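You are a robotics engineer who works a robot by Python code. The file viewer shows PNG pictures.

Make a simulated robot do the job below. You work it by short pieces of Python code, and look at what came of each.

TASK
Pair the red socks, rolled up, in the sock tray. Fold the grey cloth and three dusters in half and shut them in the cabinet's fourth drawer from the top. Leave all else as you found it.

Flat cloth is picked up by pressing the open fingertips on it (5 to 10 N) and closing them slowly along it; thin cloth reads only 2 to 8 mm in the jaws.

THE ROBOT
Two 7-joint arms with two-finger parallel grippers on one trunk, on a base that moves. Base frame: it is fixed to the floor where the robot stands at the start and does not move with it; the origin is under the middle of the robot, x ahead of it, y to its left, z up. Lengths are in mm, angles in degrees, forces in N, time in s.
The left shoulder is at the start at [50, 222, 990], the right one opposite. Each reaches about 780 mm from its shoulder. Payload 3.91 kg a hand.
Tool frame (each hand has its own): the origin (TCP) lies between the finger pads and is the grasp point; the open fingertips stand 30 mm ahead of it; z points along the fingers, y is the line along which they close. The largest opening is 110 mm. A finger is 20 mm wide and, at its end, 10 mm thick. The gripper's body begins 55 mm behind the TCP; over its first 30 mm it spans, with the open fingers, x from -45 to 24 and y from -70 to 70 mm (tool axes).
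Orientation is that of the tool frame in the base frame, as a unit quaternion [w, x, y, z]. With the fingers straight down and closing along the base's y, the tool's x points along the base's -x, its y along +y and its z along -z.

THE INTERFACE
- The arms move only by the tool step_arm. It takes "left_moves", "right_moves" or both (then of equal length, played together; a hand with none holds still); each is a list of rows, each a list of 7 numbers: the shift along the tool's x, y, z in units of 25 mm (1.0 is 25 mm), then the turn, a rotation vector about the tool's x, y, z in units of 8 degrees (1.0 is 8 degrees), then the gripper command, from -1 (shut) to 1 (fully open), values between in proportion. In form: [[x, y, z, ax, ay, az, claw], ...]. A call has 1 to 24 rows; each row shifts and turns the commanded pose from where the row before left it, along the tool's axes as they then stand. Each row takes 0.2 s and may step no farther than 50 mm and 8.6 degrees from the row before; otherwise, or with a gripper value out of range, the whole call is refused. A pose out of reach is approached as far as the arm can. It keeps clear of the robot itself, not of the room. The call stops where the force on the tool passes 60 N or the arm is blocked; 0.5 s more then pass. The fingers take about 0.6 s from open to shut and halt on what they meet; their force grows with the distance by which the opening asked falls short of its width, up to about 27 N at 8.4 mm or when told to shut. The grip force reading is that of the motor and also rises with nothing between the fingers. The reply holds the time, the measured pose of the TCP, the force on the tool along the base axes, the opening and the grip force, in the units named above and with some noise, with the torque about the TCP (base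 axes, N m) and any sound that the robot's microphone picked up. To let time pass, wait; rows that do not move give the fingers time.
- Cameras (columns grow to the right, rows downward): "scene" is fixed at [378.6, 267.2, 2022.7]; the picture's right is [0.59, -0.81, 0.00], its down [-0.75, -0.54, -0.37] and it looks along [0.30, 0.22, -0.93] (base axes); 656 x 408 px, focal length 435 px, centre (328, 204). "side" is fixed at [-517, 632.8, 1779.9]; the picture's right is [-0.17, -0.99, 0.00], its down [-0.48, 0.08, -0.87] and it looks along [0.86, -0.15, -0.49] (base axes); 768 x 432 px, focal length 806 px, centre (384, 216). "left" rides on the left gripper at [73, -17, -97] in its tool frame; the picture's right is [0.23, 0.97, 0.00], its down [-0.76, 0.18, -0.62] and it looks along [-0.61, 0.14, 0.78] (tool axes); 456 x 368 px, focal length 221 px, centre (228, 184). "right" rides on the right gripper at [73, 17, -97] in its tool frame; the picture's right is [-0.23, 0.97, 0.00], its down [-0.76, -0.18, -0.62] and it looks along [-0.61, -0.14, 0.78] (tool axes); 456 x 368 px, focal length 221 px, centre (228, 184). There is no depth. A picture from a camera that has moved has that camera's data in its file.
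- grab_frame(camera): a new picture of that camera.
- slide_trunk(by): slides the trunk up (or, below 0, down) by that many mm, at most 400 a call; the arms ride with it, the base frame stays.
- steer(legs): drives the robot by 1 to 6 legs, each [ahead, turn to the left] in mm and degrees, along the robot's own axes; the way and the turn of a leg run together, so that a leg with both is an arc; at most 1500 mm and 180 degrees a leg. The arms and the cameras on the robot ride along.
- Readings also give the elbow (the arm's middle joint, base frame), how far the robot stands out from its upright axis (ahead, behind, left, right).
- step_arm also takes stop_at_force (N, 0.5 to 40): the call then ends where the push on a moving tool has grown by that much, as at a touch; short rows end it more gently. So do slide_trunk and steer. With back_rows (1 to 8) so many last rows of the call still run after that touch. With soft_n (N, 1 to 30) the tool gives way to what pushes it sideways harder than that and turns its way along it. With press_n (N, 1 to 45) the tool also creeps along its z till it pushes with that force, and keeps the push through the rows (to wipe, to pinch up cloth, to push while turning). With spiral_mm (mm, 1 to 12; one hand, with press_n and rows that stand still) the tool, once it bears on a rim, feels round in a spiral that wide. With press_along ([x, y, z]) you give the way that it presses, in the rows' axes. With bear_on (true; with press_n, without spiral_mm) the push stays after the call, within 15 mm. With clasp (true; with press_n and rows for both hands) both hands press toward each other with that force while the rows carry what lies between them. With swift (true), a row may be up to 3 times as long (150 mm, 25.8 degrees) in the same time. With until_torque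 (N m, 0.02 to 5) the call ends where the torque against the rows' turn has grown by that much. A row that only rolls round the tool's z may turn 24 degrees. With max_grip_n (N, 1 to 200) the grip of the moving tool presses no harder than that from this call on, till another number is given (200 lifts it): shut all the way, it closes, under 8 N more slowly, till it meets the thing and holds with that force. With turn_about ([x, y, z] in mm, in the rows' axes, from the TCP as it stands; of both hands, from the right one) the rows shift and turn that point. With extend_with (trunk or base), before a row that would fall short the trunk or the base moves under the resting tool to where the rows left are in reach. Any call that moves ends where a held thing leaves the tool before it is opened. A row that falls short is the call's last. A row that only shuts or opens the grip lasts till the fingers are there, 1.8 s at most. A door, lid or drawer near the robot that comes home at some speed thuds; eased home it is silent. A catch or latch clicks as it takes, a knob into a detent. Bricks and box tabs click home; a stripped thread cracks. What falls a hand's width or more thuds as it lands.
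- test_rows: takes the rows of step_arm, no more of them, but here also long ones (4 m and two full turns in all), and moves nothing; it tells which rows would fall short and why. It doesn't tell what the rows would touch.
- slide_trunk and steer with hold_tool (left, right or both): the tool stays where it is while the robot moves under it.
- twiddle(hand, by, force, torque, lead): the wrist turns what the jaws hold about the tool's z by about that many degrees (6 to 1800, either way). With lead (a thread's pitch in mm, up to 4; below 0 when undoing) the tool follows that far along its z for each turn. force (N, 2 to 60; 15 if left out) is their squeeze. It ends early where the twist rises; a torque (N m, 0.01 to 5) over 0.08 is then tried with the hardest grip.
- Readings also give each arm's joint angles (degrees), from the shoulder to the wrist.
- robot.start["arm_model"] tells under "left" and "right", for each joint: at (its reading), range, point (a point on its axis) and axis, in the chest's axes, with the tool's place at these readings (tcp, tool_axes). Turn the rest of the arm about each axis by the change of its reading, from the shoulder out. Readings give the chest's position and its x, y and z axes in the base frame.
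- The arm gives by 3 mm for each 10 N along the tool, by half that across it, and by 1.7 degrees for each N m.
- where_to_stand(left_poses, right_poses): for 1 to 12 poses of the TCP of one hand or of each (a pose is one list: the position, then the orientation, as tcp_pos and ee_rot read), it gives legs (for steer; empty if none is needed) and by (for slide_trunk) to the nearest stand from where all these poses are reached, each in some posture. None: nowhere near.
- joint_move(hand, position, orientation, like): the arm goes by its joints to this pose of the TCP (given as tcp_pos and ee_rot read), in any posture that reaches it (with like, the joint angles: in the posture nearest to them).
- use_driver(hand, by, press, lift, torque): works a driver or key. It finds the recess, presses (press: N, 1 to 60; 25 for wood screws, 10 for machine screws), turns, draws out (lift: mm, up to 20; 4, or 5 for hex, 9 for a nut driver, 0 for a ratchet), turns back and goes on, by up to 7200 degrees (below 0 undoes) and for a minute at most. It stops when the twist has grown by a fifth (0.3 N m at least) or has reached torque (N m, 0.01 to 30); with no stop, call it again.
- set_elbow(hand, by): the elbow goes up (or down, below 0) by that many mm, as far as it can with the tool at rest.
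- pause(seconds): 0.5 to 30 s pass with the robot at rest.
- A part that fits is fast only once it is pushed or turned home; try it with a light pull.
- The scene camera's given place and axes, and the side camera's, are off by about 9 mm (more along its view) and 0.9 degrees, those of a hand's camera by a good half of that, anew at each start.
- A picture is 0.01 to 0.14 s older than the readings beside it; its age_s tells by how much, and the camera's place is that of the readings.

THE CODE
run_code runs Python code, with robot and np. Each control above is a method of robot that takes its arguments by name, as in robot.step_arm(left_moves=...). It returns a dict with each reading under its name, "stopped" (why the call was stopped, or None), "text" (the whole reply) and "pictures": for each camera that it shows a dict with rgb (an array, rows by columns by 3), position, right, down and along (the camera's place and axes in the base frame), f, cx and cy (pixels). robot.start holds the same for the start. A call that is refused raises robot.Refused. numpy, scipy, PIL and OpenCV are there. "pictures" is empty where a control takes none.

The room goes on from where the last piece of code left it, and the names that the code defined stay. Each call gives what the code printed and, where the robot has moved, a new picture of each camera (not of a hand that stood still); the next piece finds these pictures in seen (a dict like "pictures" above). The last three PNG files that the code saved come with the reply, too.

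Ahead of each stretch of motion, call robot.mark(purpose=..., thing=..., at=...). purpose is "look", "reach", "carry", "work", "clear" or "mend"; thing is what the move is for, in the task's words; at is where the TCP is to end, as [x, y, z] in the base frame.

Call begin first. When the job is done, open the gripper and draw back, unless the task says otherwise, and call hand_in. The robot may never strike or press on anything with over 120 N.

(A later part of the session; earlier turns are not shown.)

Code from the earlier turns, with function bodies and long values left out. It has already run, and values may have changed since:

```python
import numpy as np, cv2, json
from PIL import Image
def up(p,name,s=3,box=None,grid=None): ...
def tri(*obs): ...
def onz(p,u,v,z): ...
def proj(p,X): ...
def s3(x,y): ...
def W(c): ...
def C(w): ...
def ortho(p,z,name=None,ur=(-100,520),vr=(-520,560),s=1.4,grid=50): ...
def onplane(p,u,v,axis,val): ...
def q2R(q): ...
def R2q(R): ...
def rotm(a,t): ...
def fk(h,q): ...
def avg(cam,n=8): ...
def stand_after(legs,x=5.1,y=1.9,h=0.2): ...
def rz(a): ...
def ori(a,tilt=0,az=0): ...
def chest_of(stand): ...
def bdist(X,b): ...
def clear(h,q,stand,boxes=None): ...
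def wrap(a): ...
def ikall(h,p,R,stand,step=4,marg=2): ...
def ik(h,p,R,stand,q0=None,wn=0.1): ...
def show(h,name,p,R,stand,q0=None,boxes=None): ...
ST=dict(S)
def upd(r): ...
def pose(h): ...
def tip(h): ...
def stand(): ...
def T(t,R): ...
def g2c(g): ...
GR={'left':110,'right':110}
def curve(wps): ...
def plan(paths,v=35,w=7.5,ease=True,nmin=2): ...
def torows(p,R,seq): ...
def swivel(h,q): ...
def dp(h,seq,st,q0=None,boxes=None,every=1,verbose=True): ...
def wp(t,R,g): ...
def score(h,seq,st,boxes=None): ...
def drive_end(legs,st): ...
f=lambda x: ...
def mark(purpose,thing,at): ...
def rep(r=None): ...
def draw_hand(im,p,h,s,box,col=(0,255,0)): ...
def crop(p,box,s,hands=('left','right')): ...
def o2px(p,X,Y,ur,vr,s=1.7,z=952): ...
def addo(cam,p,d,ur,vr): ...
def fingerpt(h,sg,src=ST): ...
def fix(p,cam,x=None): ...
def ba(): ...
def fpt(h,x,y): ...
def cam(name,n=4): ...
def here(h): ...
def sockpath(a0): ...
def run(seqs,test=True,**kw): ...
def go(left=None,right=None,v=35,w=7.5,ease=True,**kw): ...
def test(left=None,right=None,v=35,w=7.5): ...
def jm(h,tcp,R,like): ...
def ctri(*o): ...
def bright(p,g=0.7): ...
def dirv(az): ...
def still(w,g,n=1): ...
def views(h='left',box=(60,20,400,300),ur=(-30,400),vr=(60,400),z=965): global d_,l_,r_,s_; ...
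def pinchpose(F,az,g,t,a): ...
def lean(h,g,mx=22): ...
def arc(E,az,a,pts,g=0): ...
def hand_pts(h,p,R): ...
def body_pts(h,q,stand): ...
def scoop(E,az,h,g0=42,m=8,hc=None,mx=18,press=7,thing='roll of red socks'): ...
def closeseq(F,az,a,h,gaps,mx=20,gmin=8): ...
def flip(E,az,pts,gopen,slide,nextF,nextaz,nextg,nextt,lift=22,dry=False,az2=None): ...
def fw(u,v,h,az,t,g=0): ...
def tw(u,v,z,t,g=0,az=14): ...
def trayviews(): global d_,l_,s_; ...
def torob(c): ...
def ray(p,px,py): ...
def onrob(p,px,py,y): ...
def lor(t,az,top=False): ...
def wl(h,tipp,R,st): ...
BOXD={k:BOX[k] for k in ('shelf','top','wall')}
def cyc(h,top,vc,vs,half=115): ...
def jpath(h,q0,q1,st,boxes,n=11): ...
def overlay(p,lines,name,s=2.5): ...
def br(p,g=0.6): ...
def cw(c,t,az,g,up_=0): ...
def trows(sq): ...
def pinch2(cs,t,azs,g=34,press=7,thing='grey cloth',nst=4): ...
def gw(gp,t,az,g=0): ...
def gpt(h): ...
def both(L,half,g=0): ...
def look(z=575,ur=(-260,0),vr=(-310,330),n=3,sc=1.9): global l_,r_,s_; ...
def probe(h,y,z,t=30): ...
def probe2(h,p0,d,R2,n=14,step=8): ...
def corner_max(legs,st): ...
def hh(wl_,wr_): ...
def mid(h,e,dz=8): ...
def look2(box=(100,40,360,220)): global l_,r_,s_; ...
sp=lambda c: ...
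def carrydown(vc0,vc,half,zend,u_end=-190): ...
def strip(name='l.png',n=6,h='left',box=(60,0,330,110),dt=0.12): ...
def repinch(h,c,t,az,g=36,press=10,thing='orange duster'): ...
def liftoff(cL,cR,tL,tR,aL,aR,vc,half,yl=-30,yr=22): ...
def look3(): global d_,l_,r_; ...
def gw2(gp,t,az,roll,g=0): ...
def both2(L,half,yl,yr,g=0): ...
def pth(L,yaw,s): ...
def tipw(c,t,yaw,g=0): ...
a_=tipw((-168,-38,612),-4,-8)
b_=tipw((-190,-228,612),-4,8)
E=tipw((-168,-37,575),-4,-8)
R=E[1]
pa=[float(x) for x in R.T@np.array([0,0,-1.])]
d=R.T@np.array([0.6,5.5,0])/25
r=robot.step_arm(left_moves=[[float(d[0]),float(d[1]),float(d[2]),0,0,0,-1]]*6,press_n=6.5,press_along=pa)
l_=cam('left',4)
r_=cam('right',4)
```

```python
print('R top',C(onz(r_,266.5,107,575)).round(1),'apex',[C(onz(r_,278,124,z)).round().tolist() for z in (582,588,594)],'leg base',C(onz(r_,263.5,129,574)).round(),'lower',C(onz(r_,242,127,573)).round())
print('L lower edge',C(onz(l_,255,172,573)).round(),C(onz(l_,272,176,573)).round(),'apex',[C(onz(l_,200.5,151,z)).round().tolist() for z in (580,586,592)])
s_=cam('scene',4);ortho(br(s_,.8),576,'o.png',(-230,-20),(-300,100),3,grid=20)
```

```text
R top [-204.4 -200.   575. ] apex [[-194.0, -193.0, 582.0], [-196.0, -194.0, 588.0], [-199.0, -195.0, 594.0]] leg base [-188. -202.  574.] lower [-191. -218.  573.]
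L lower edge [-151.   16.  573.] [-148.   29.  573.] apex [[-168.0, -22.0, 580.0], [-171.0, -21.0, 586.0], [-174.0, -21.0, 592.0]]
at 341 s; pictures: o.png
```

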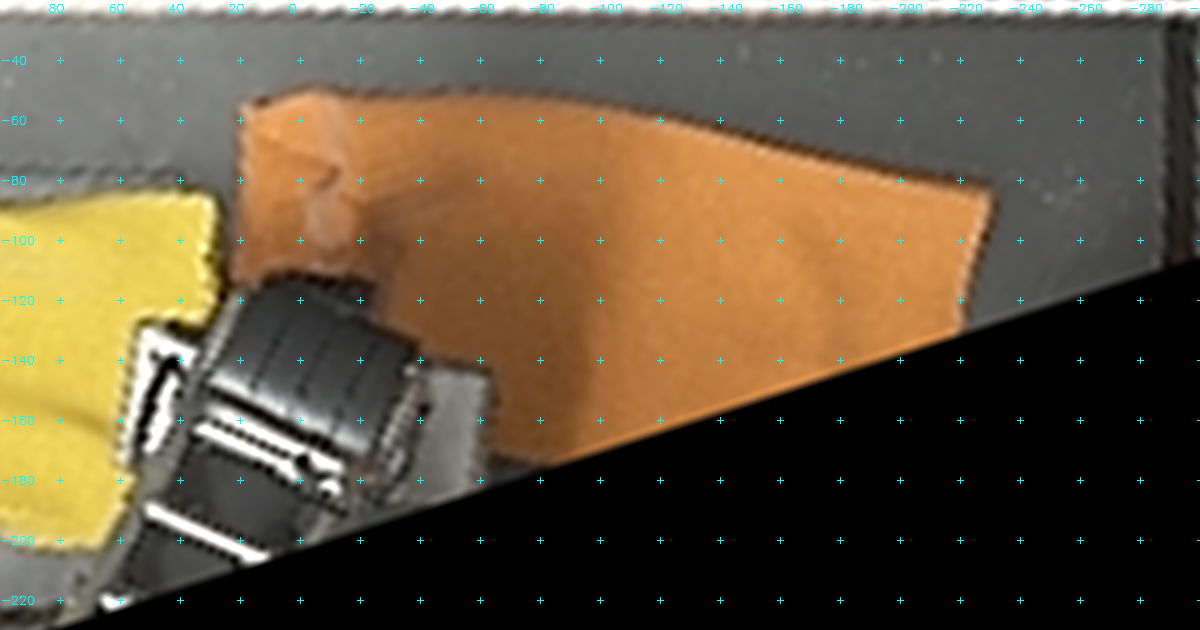

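```python
E=tipw((-204,-205,575.3),-5,6)
print(hh(here('left'),E));show('right','',E[0],E[1],stand(),np.array(ST['right_joint angles']),BOXD)
mark('mend','orange duster',tipw((-184,-243,575),-5,6)[0])
r=go(right=[tipw((-204,-204,596),-5,6),E],v=10)
R=E[1];pa=[float(x) for x in R.T@np.array([0,0,-1.])]
r=robot.step_arm(right_moves=[[0,0,0,0,0,0,-1]]*4,press_n=5.5,press_along=pa);rep(r)
r_=cam('right',3);up(br(r_,.9),'r0.png',4,box=(120,60,400,240),grid=20)
d=R.T@np.array([20,-37,0])/7/25
r=robot.step_arm(right_moves=[[float(d[0]),float(d[1]),float(d[2]),0,0,0,-1]]*7,press_n=5.5,press_along=pa);rep(r)
l_=cam('left',4);r_=cam('right',4);up(br(l_,.9),'l.png',4,box=(60,60,340,240),grid=20);up(br(r_,.9),'r.png',4,box=(176,60,456,240),grid=20)
```

```text
53
r  [39, -7, -107, 32, 68, -48, 57] e 0 elbow [-280, -378, 1004] {'dfront': 9, 'dR': 23}
stopped: None | t 343.3 | sound None
["right joints allow a turn about the tool's z of: [120.0, -230.0]"]
l tip [-164.5, -4.4, 574.8] z [-0.07, 0.01, -1.0] y [0.14, 0.99, 0.0] F [-1.2, -0.2, 6.9] gap 0.0 21.6 q [45, 12, -111, 34, 85, -42, 17] el [-314, 52, 1023]
r tip [-203.1, -205.9, 575.8] z [-0.08, -0.01, -1.0] y [-0.11, 0.99, -0.0] F [-1.1, 2.4, 2.3] gap 0.0 21.2 q [41, -7, -114, 33, 73, -46, 58] el [-273, -376, 1009]
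stand [-529.9, -244.9, 8.0, 1235.5]
stopped: None | t 344.4 | sound None
["right joints allow a turn about the tool's z of: [120.0, -230.0]"]
l tip [-164.6, -4.3, 574.9] z [-0.07, 0.01, -1.0] y [0.14, 0.99, 0.0] F [-1.1, -0.4, 5.9] gap 0.0 20.6 q [45, 12, -111, 34, 85, -42, 17] el [-314, 52, 1023]
r tip [-202.8, -205.0, 574.4] z [-0.08, -0.01, -1.0] y [-0.11, 0.99, -0.0] F [-1.4, 1.3, 5.8] gap 0.0 21.1 q [40, -8, -113, 31, 74, -46, 57] el [-277, -373, 1008]
stand [-530.1, -244.8, 8.0, 1235.6]
stopped: None | t 346.1 | sound None
["right joints allow a turn about the tool's z of: [120.0, -220.0]"]
l tip [-164.6, -4.6, 574.8] z [-0.07, 0.01, -1.0] y [0.14, 0.99, 0.0] F [-0.8, 0.1, 6.6] gap 0.0 20.9 q [45, 12, -111, 34, 85, -42, 17] el [-314, 52, 1023]
r tip [-182.9, -242.2, 574.4] z [-0.09, -0.01, -1.0] y [-0.11, 0.99, 0.0] F [-1.0, 2.4, 4.5] gap 0.0 21.3 q [42, -2, -111, 36, 74, -46, 54] el [-262, -404, 1010]
stand [-530.0, -245.1, 8.0, 1235.6]
at 346 s; pictures: scene, right, side, r0.png, l.png, r.png
```

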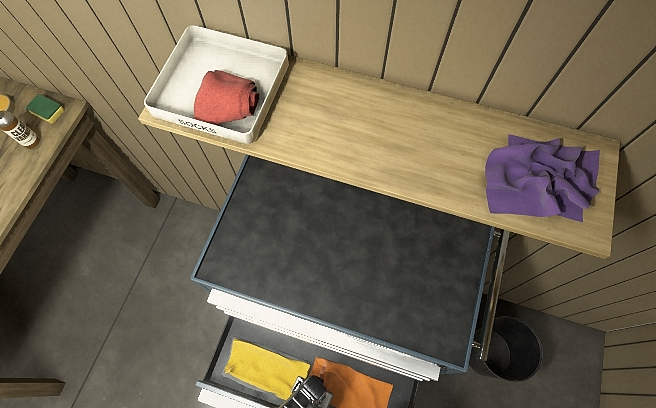

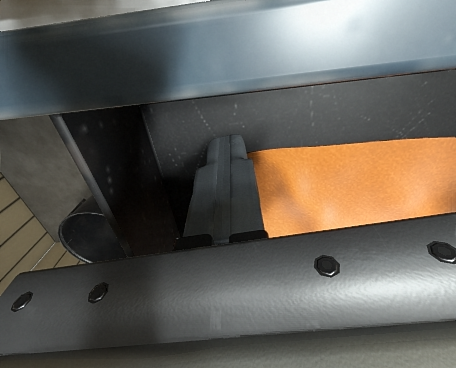

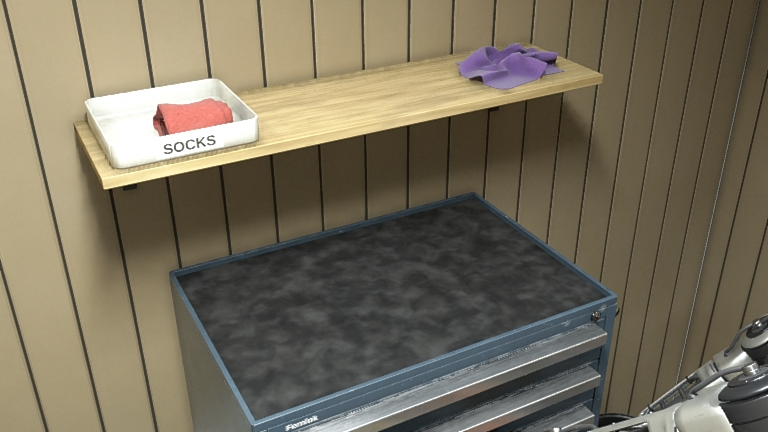

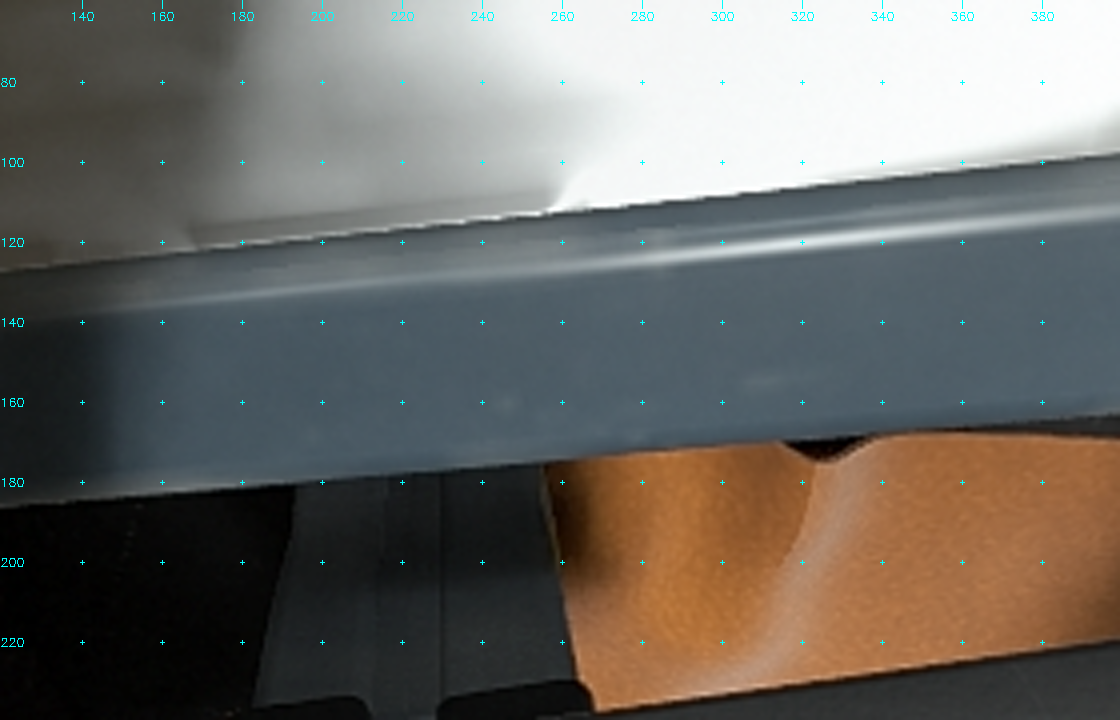

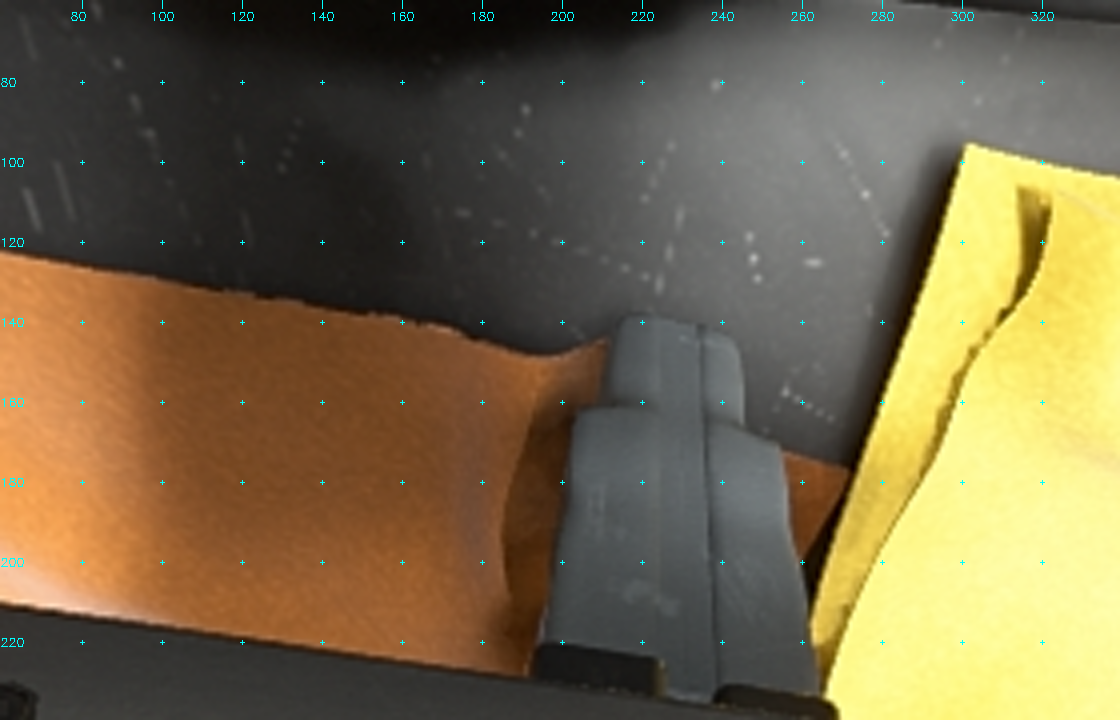

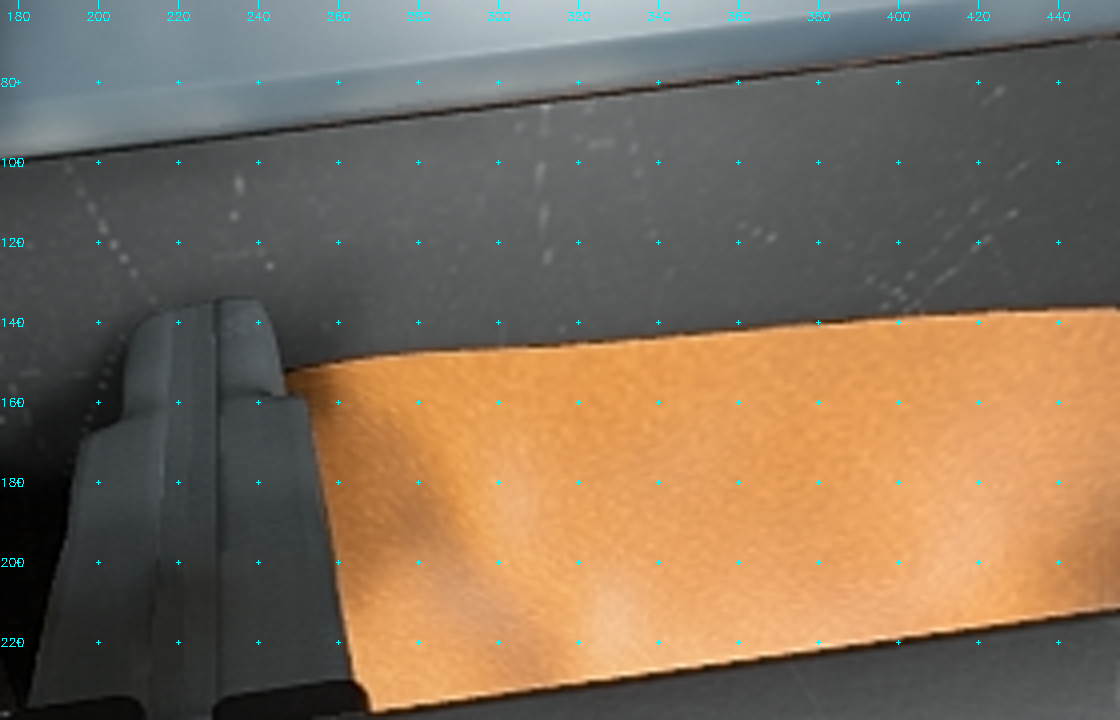

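```python
r=go(left=[tipw((-164,-6,600),-3,-9),tipw((-140,-25,700),10,-18)],right=[tipw((-182,-241,600),-4,7),tipw((-150,-225,700),10,18)],v=30)
look(z=576,n=5);ortho(br(s_,.8),576,'o.png',(-230,-20),(-300,100),3,grid=20)
```

```text
stopped: None | t 348.5 | sound None
["left joints allow a turn about the tool's z of: [240.0, -190.0]", "right joints allow a turn about the tool's z of: [140.0, -270.0]"]
l tip [-140.2, -23.8, 699.0] z [0.16, -0.05, -0.99] y [0.3, 0.95, -0.0] F [-2.1, 0.3, 2.3] gap 0.0 21.1 q [64, 32, -117, 84, 57, -41, 47] el [-303, 157, 1112]
r tip [-150.9, -225.0, 698.1] z [0.17, 0.05, -0.98] y [-0.31, 0.95, -0.0] F [0.0, -0.5, 0.0] gap 0.0 21.3 q [61, 12, -118, 82, 50, -54, 82] el [-192, -470, 1086]
stand [-529.7, -244.7, 8.0, 1235.7]
at 349 s; pictures: scene, right, left, side, l.png, r.png, o.png
```

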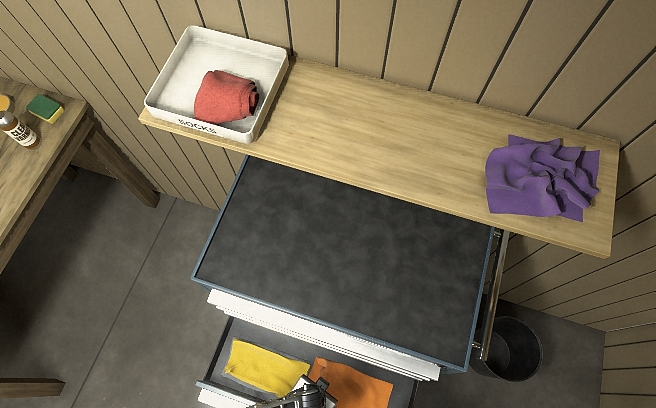

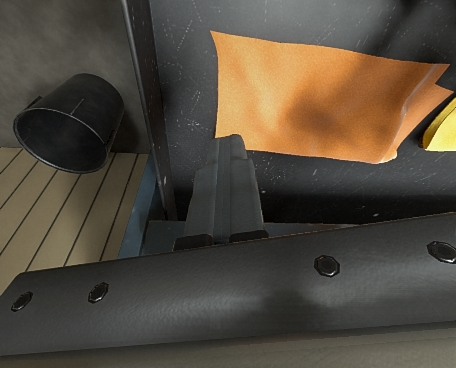

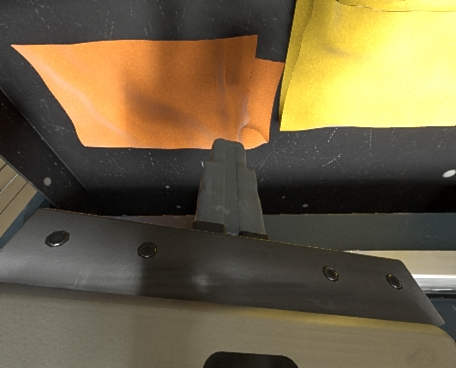

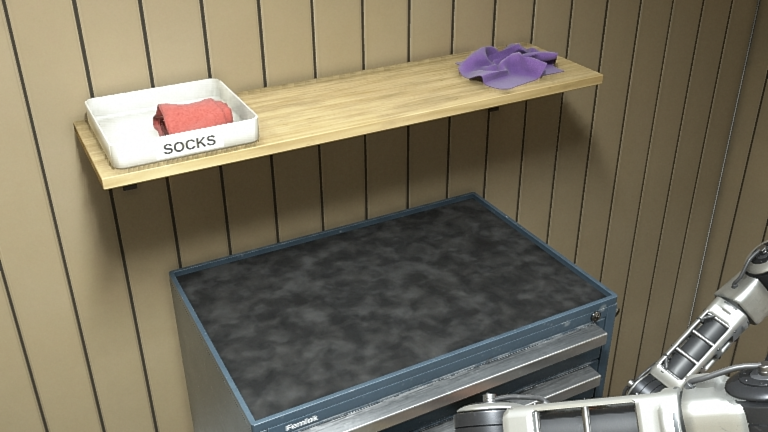

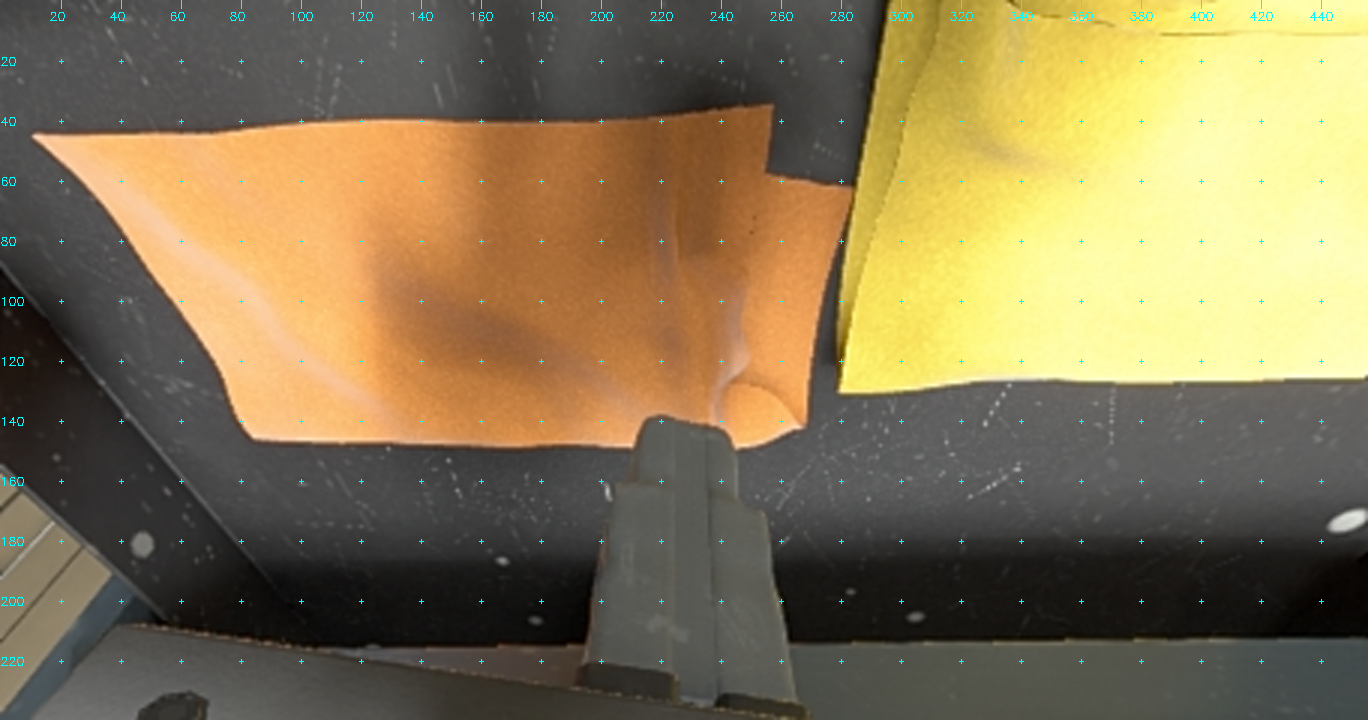

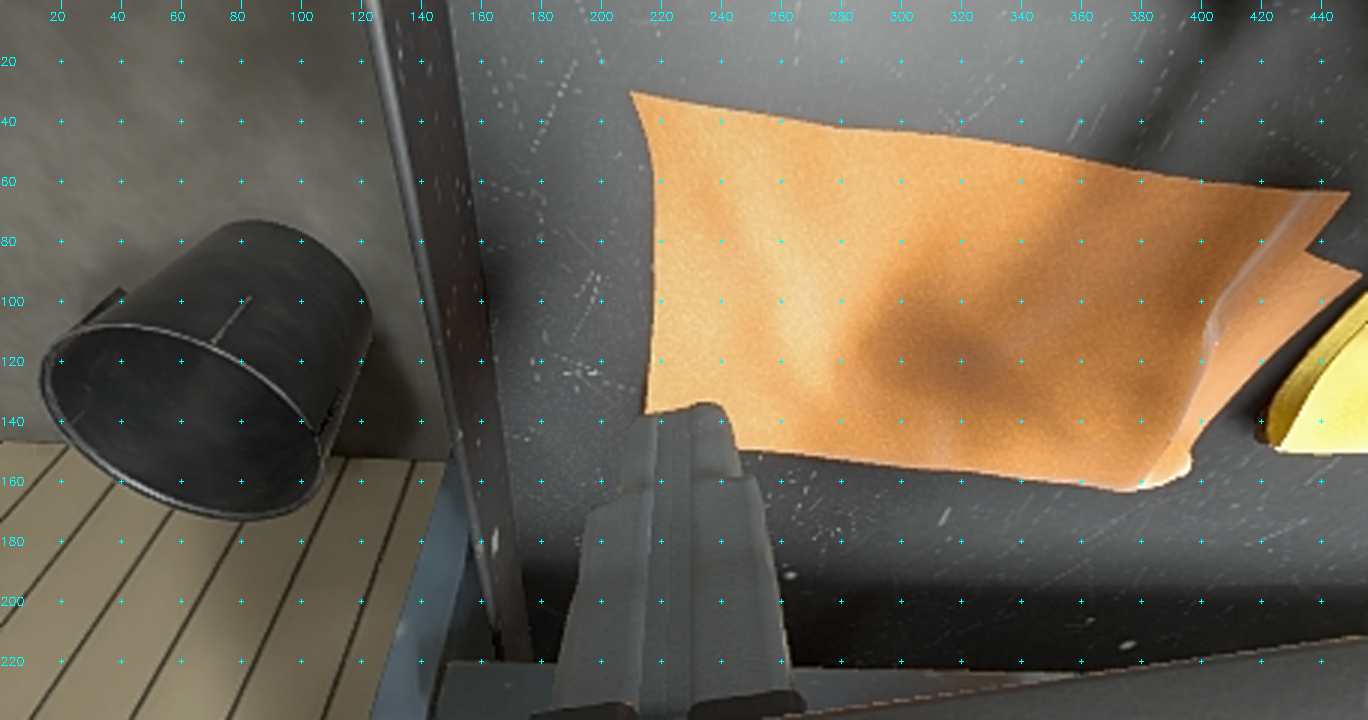

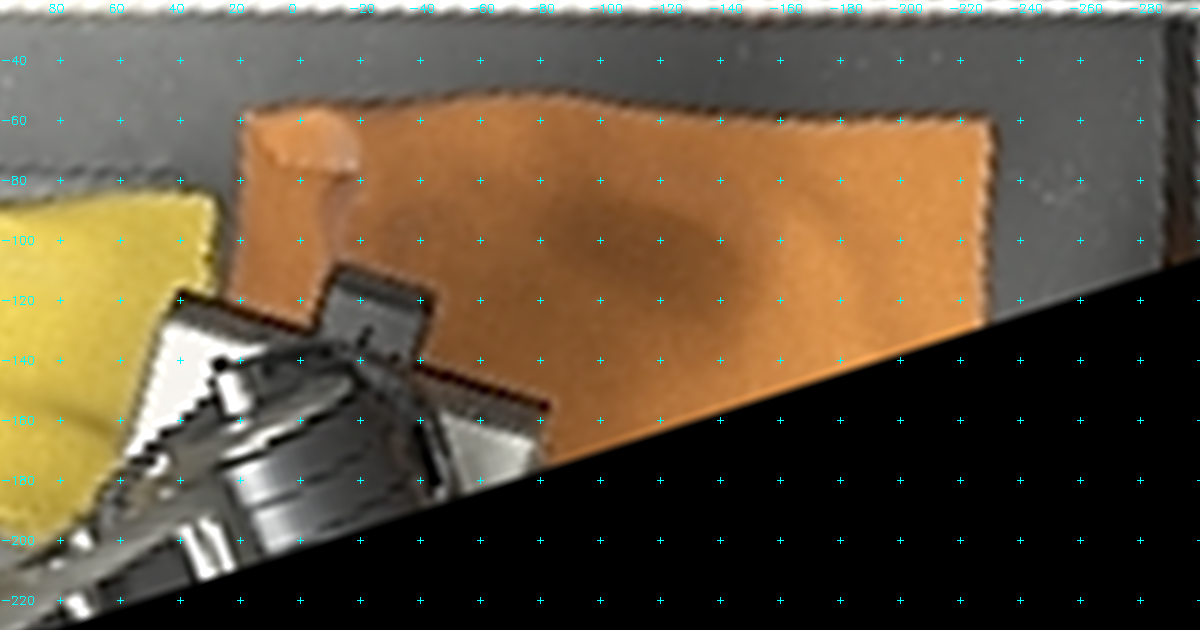

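```python
print('TL',ctri((l_,257,34),(r_,449.5,63.5)),'LL',ctri((l_,284,62),(r_,453,90)),'TR',ctri((l_,10.5,44.5),(r_,209.5,30)))
print('TL z',C(onz(l_,257,34,574)).round(1),'TR z',C(onz(r_,209.5,30,574)).round(1),'cross',C(onz(l_,255,57,574)).round(1))
ortho(br(l_,1.1),574,'l.png',(-200,-40),(-260,50),4,grid=10);ortho(br(r_,1.4),574,'r.png',(-200,-40),(-260,50),4,grid=10)
```

```text
TL (array([-173.,    1.,  571.]), [0.8, 0.8]) LL (array([-148.,   28.,  572.]), [0.4, 0.4]) TR (array([-182., -239.,  573.]), [0.5, 0.5])
TL z [-174.6    0.9  574. ] TR z [-181.7 -239.5  574. ] cross [-155.5   -0.7  574. ]
at 349 s; pictures: l.png, r.png
```

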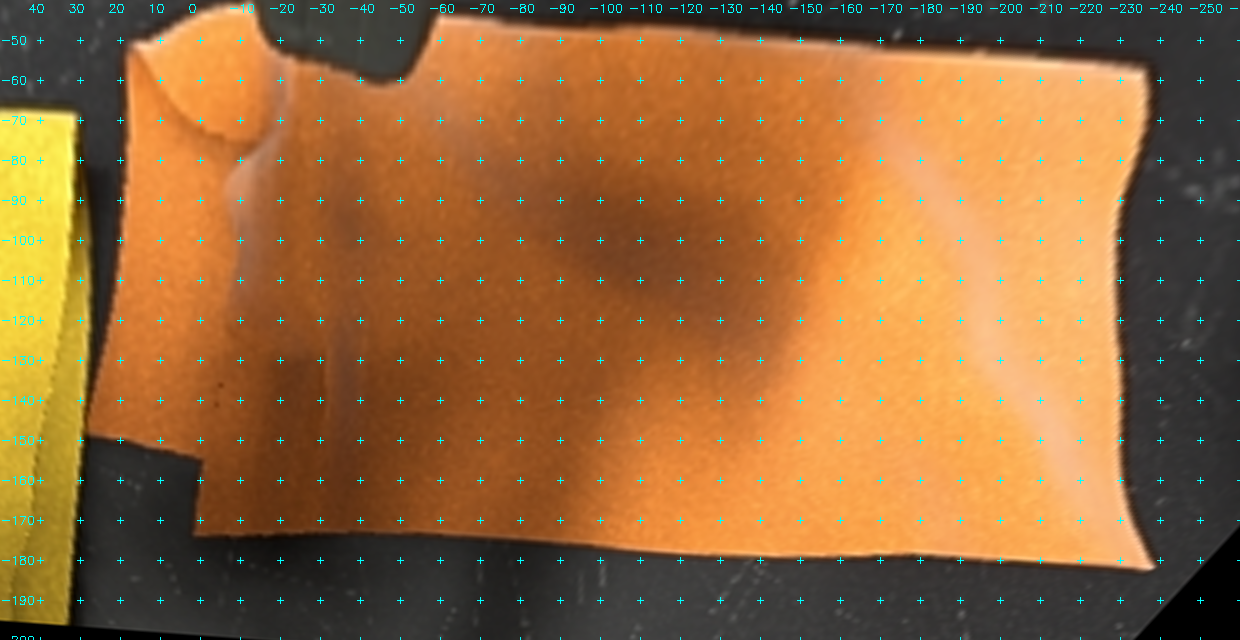

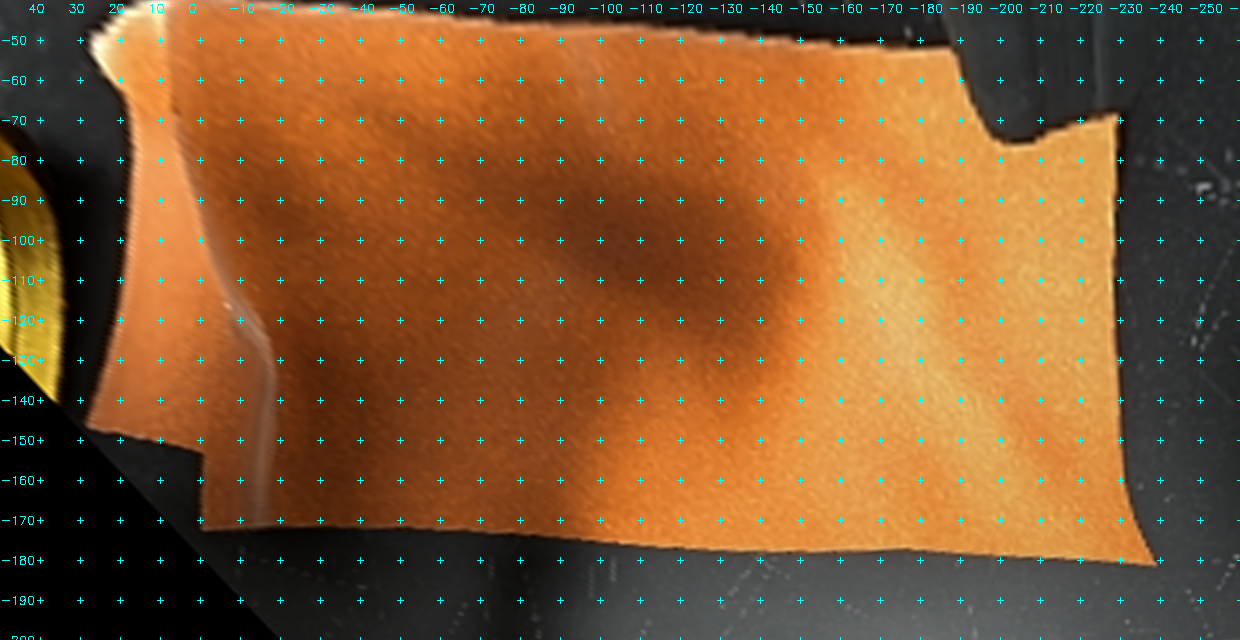

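```python
def cw2(c,t,az,roll,g,up_=0):
    R=rotm([1,0,0],np.radians(roll))@lor(t,az);return wp(np.array(c,float)-10*R[:,0]+[0,0,up_],R,g)
G0=29
EL=cw2((-167.5,-6.5,573.6),11,0,-3.5,G0,1);ER=cw2((-176,-231.5,573.6),11,6,3.5,G0,1)
for h,w in (('left',EL),('right',ER)): show(h,'',w[0],w[1],stand(),np.array(ST[h+'_joint angles']),BOXD)
print(hh(EL,ER))
mark('mend','orange duster',EL[0])
up_=lambda w,d:(w[0]+[0,0,d],w[1],w[2])
r=go(left=[up_(EL,35),up_(EL,12)],right=[up_(ER,35),up_(ER,12)],v=28)
l_=cam('left',4);r_=cam('right',4)
def marks(p,pts,name,box,s=5):
    import cv2
    im=np.array(br(p,.9)['rgb'])[box[1]:box[3],box[0]:box[2]].astype(np.uint8);im=cv2.resize(im,None,fx=s,fy=s,interpolation=cv2.INTER_CUBIC)
    for x in pts:
        u,v=proj(p,W(x));cv2.circle(im,(int((u-box[0])*s),int((v-box[1])*s)),3,(0,255,255),-1)
    Image.fromarray(im).save(name)
def foot(w,g):
    t=w[0]+30*w[1][:,2];return [t+w[1][:,0]*a+w[1][:,1]*b for a in (10,-10) for b in (g/2,g/2+10,-g/2,-g/2-10)]
marks(l_,foot(EL,G0),'l.png',(130,90,340,230));marks(r_,foot(ER,G0),'r.png',(120,90,330,230))
```

```text
l  [45, 22, -114, 53, 58, -26, 53] e 0 elbow [-331, 103, 1031] {'dfront': 18}
r  [41, 4, -114, 51, 41, -39, 86] e 0 elbow [-260, -434, 1007] {'dfront': 6, 'dR': 12}
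95
stopped: None | t 350.3 | sound None
["left joints allow a turn about the tool's z of: [250.0, -180.0]", "right joints allow a turn about the tool's z of: [120.0, -280.0]"]
l tip [-157.0, -6.6, 588.4] z [0.19, -0.06, -0.98] y [0.0, 1.0, -0.06] F [-1.2, 0.1, 3.1] gap 28.9 0.0 q [48, 24, -115, 58, 56, -26, 57] el [-327, 114, 1040]
r tip [-166.4, -230.9, 588.8] z [0.19, 0.08, -0.98] y [-0.11, 0.99, 0.06] F [0.1, -0.0, 1.0] gap 28.9 0.1 q [45, 5, -118, 56, 43, -39, 90] el [-246, -439, 1018]
stand [-529.7, -244.7, 8.0, 1235.4]
at 350 s; pictures: scene, right, left, side, l.png, r.png
```

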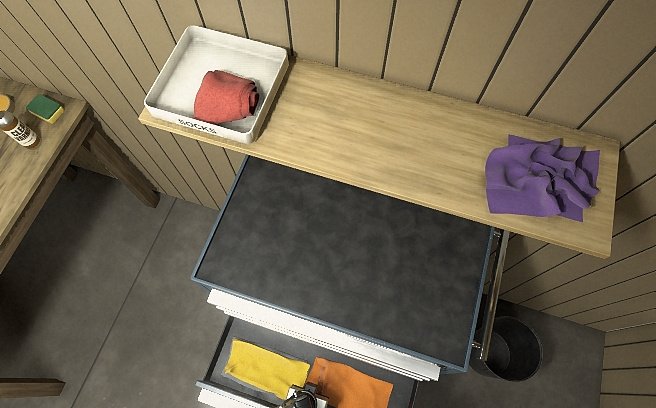

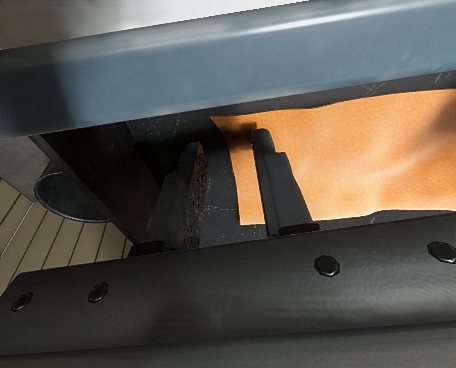

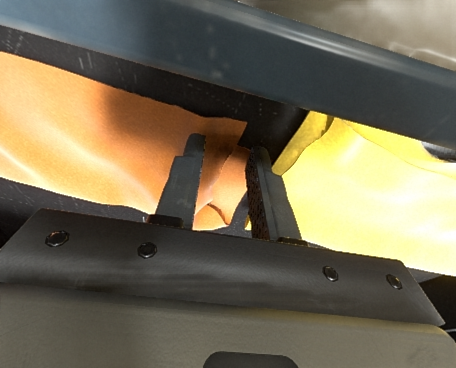

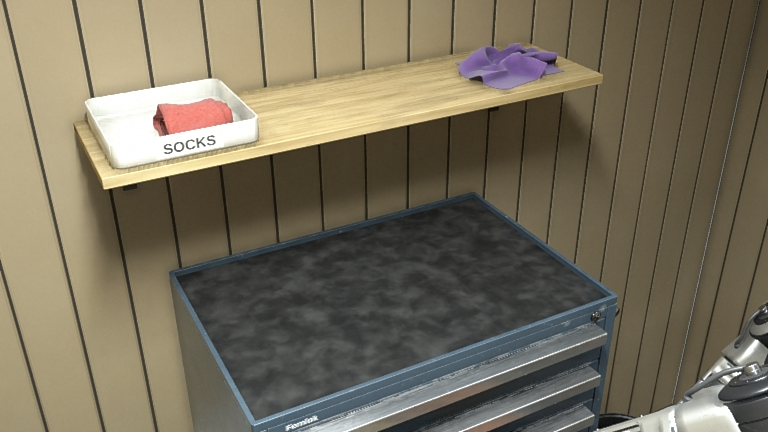

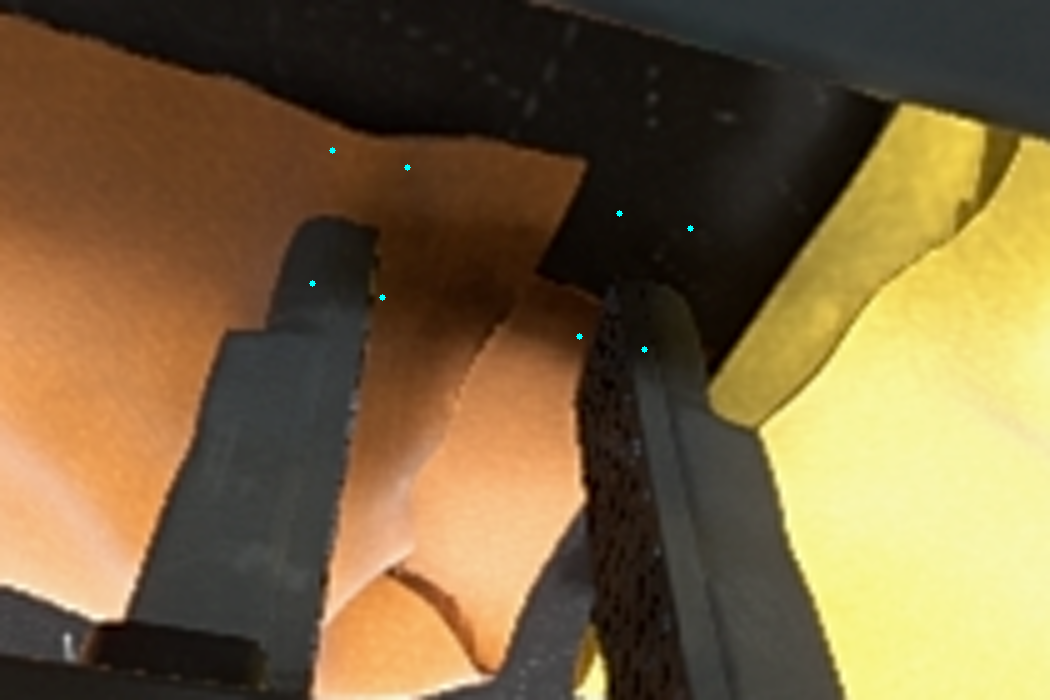

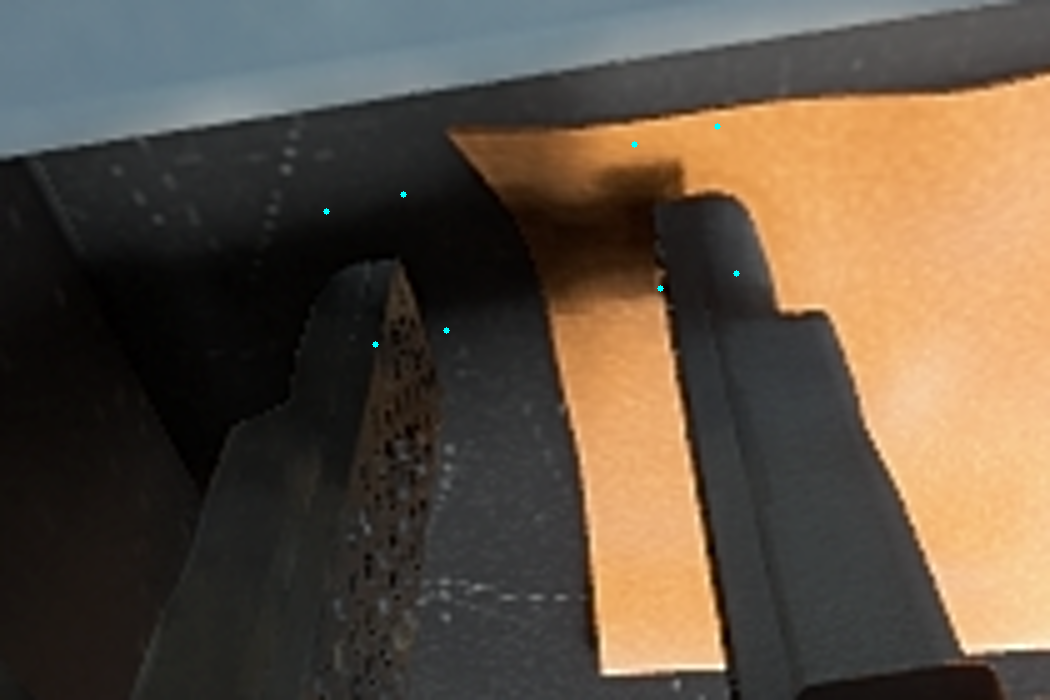

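```python
EL=cw2((-169.5,-6.5,573.6),11,0,-3.5,G0,.6);ER=cw2((-177.5,-229,573.6),10,6,3.5,G0,.6)
r=go(left=[EL],right=[ER],v=8)
def scoop2(hs,g0,press=8,nst=4,t=11,gmin=3):
    gaps=[g0]*nst+[x for x in np.arange(g0-5,8,-5)]+[0,0];rows={}
    for h in hs:
        R=pose(h)[1];y=R[:,1].copy();y[2]=0;y/=np.linalg.norm(y)
        inward=y*np.sign(y[1])*(-1 if h=='left' else 1);prev=g0;rr=[]
        for g in gaps:
            ge=max(g,gmin);d=R.T@(inward*(prev-ge)/2)/25;prev=ge
            rr.append([float(d[0]),float(d[1]),float(d[2]),0,0,0,g2c(g)])
        rows[h+'_moves']=rr;GR[h]=0
    r=robot.step_arm(**rows,press_n=press,press_along=[float(np.sin(np.radians(t))),0.,float(np.cos(np.radians(t)))]);rep(r);return r
r=scoop2(('left','right'),G0)
l_=cam('left',4);r_=cam('right',4);marks(l_,[],'l.png',(130,90,340,230));marks(r_,[],'r.png',(120,90,330,230))
```

```text
stopped: None | t 351.6 | sound None
["left joints allow a turn about the tool's z of: [250.0, -180.0]", "right joints allow a turn about the tool's z of: [120.0, -270.0]"]
l tip [-160.1, -5.9, 575.8] z [0.19, -0.06, -0.98] y [0.0, 1.0, -0.06] F [-0.6, 0.1, 3.2] gap 28.9 0.1 q [46, 22, -115, 53, 58, -25, 55] el [-331, 104, 1032]
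r tip [-167.4, -227.6, 576.0] z [0.18, 0.08, -0.98] y [-0.1, 0.99, 0.06] F [0.7, -0.9, 1.3] gap 28.9 0.1 q [43, 3, -117, 49, 45, -38, 87] el [-256, -426, 1010]
stand [-529.7, -244.7, 8.0, 1235.4]
stopped: None | t 353.9 | sound None
["left joints allow a turn about the tool's z of: [250.0, -180.0]", "right joints allow a turn about the tool's z of: [120.0, -270.0]"]
l tip [-159.2, -19.9, 574.8] z [0.19, -0.06, -0.98] y [0.0, 1.0, -0.06] F [-0.9, 1.8, 6.1] gap 2.0 9.2 q [45, 20, -114, 53, 55, -26, 57] el [-329, 95, 1028]
r tip [-167.8, -215.3, 575.6] z [0.18, 0.08, -0.98] y [-0.1, 0.99, 0.06] F [0.4, -1.8, 7.5] gap 0.0 0.2 q [42, 0, -117, 47, 46, -37, 85] el [-260, -416, 1008]
stand [-530.2, -244.8, 8.0, 1235.3]
at 354 s; pictures: scene, right, left, side, l.png, r.png
```

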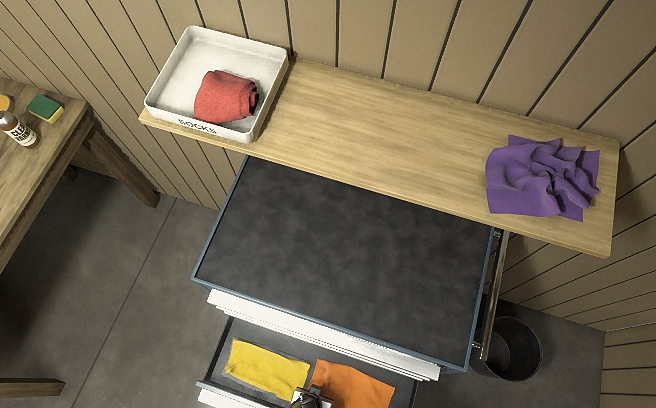

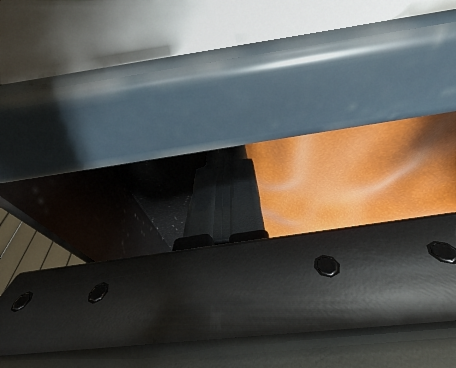

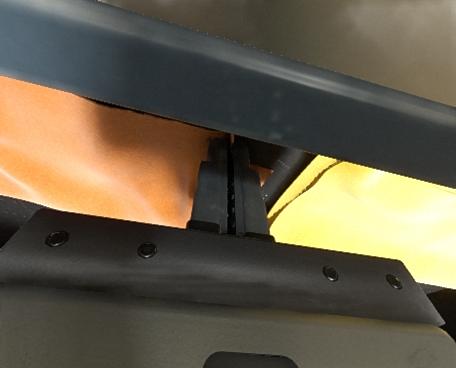

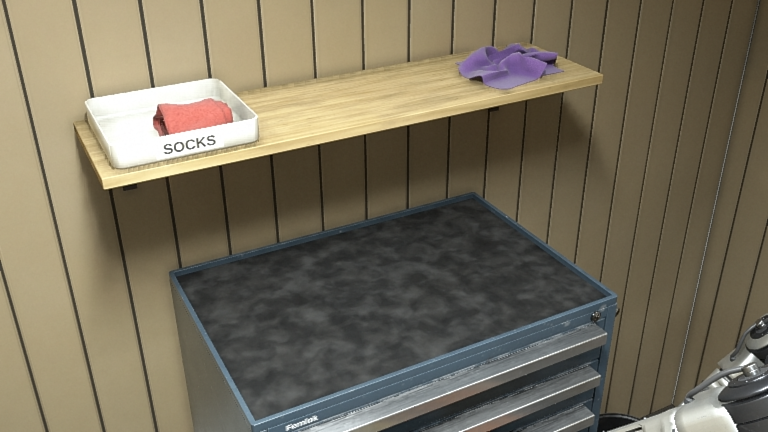

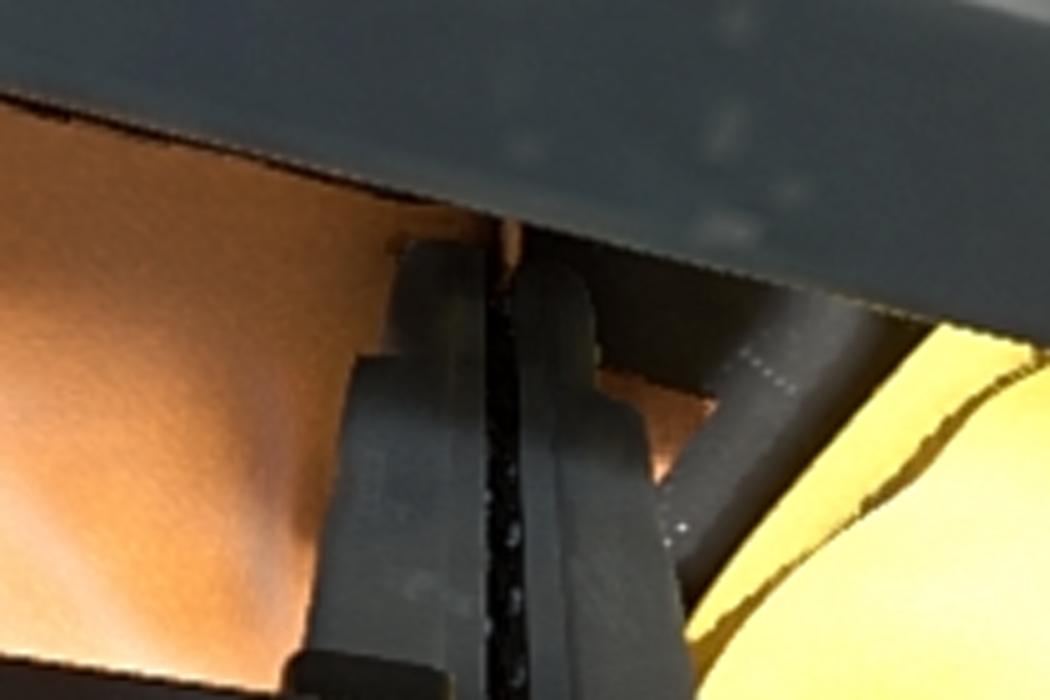

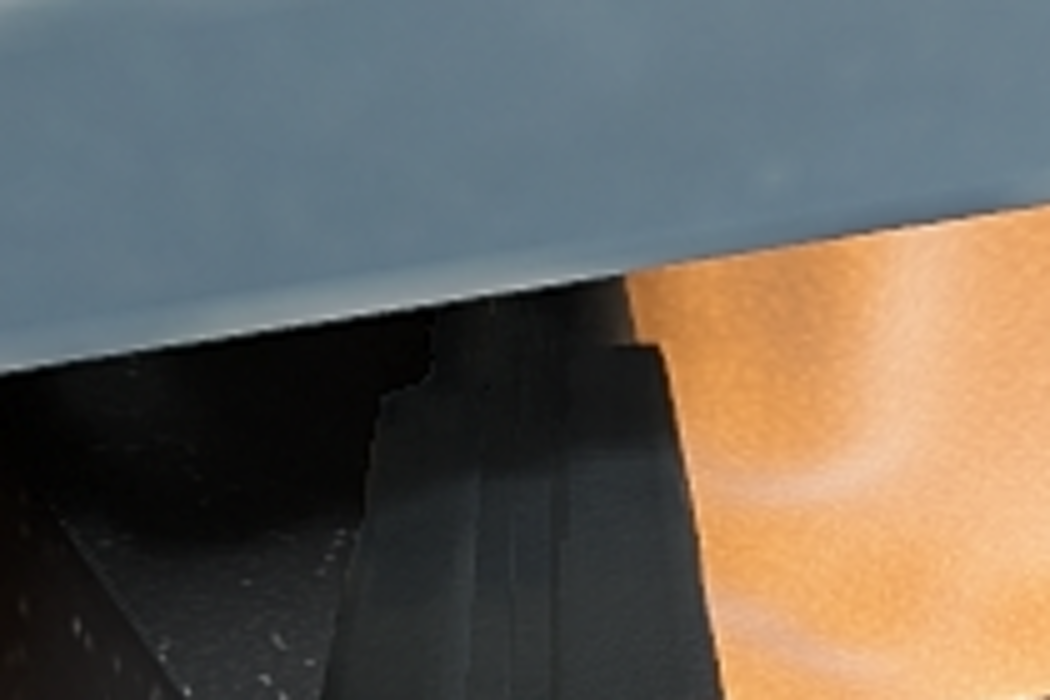

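```python
w=here('right');E=cw2((-170,-222,573.6),7,14,3.5,32,24)
r=run({'right':[(w[0]+[0,0,8],w[1],0),(w[0]+[2,0,18],w[1],16),E,E]})
r_=cam('right',5);up(br(r_,.9),'r.png',4,box=(120,60,400,240),grid=10);ortho(br(r_,1.1),574,'o.png',(-200,-110),(-260,-100),6,grid=10)
```

```text
Traceback (most recent call last):
  File "code145", line 2, in <module>
    r=run({'right':[(w[0]+[0,0,8],w[1],0),(w[0]+[2,0,18],w[1],16),E,E]})
  File "code15", line 10, in run
    r=upd(robot.step_arm(**rows,**kw))
          ~~~~~~~~~~~~~~^^^^^^^^^^^^^
Refused: row 3 steps farther than a row can; nothing moved
at 354 s; pictures: scene, side
```

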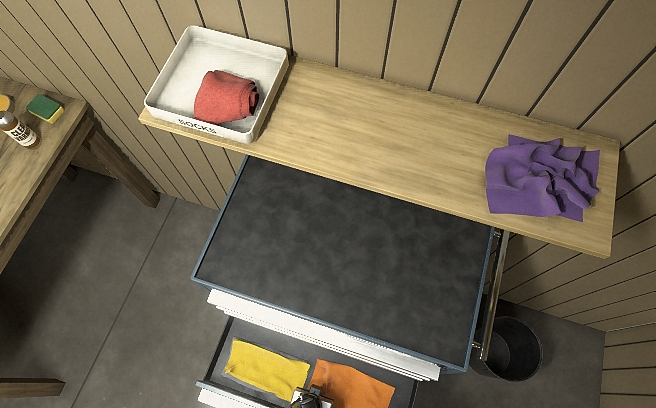

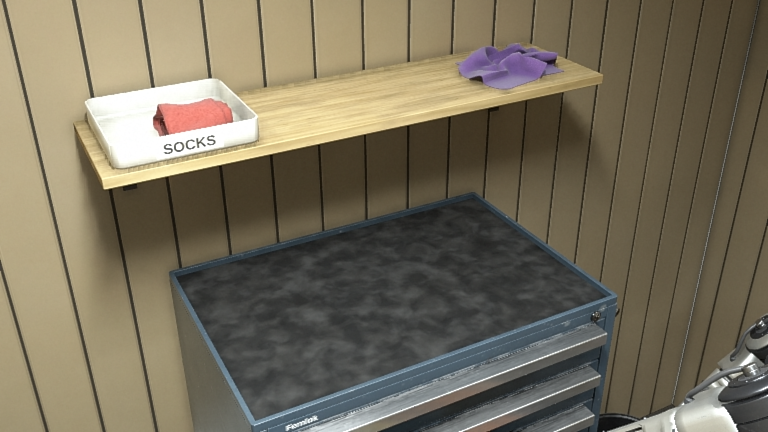

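```python
w=here('right');E=cw2((-170,-222,573.6),7,14,3.5,32,24)
r=go(right=[(w[0]+[0,0,8],w[1],0),E],v=12,w=5)
r_=cam('right',5);up(br(r_,.9),'r.png',4,box=(120,60,400,240),grid=10);ortho(br(r_,1.1),574,'o.png',(-200,-110),(-260,-100),6,grid=10)
```

```text
stopped: None | t 355.3 | sound None
["right joints allow a turn about the tool's z of: [140.0, -250.0]"]
l tip [-159.2, -19.8, 574.9] z [0.19, -0.06, -0.98] y [0.0, 1.0, -0.06] F [-1.0, 1.3, 5.7] gap 2.0 8.8 q [45, 20, -114, 53, 55, -26, 57] el [-329, 95, 1028]
r tip [-161.0, -219.9, 596.9] z [0.12, 0.08, -0.99] y [-0.24, 0.97, 0.05] F [-0.9, 0.6, 1.0] gap 32.3 0.1 q [46, 4, -116, 53, 53, -40, 73] el [-241, -430, 1024]
stand [-530.0, -244.8, 8.0, 1235.4]
at 355 s; pictures: scene, right, side, r.png, o.png
```

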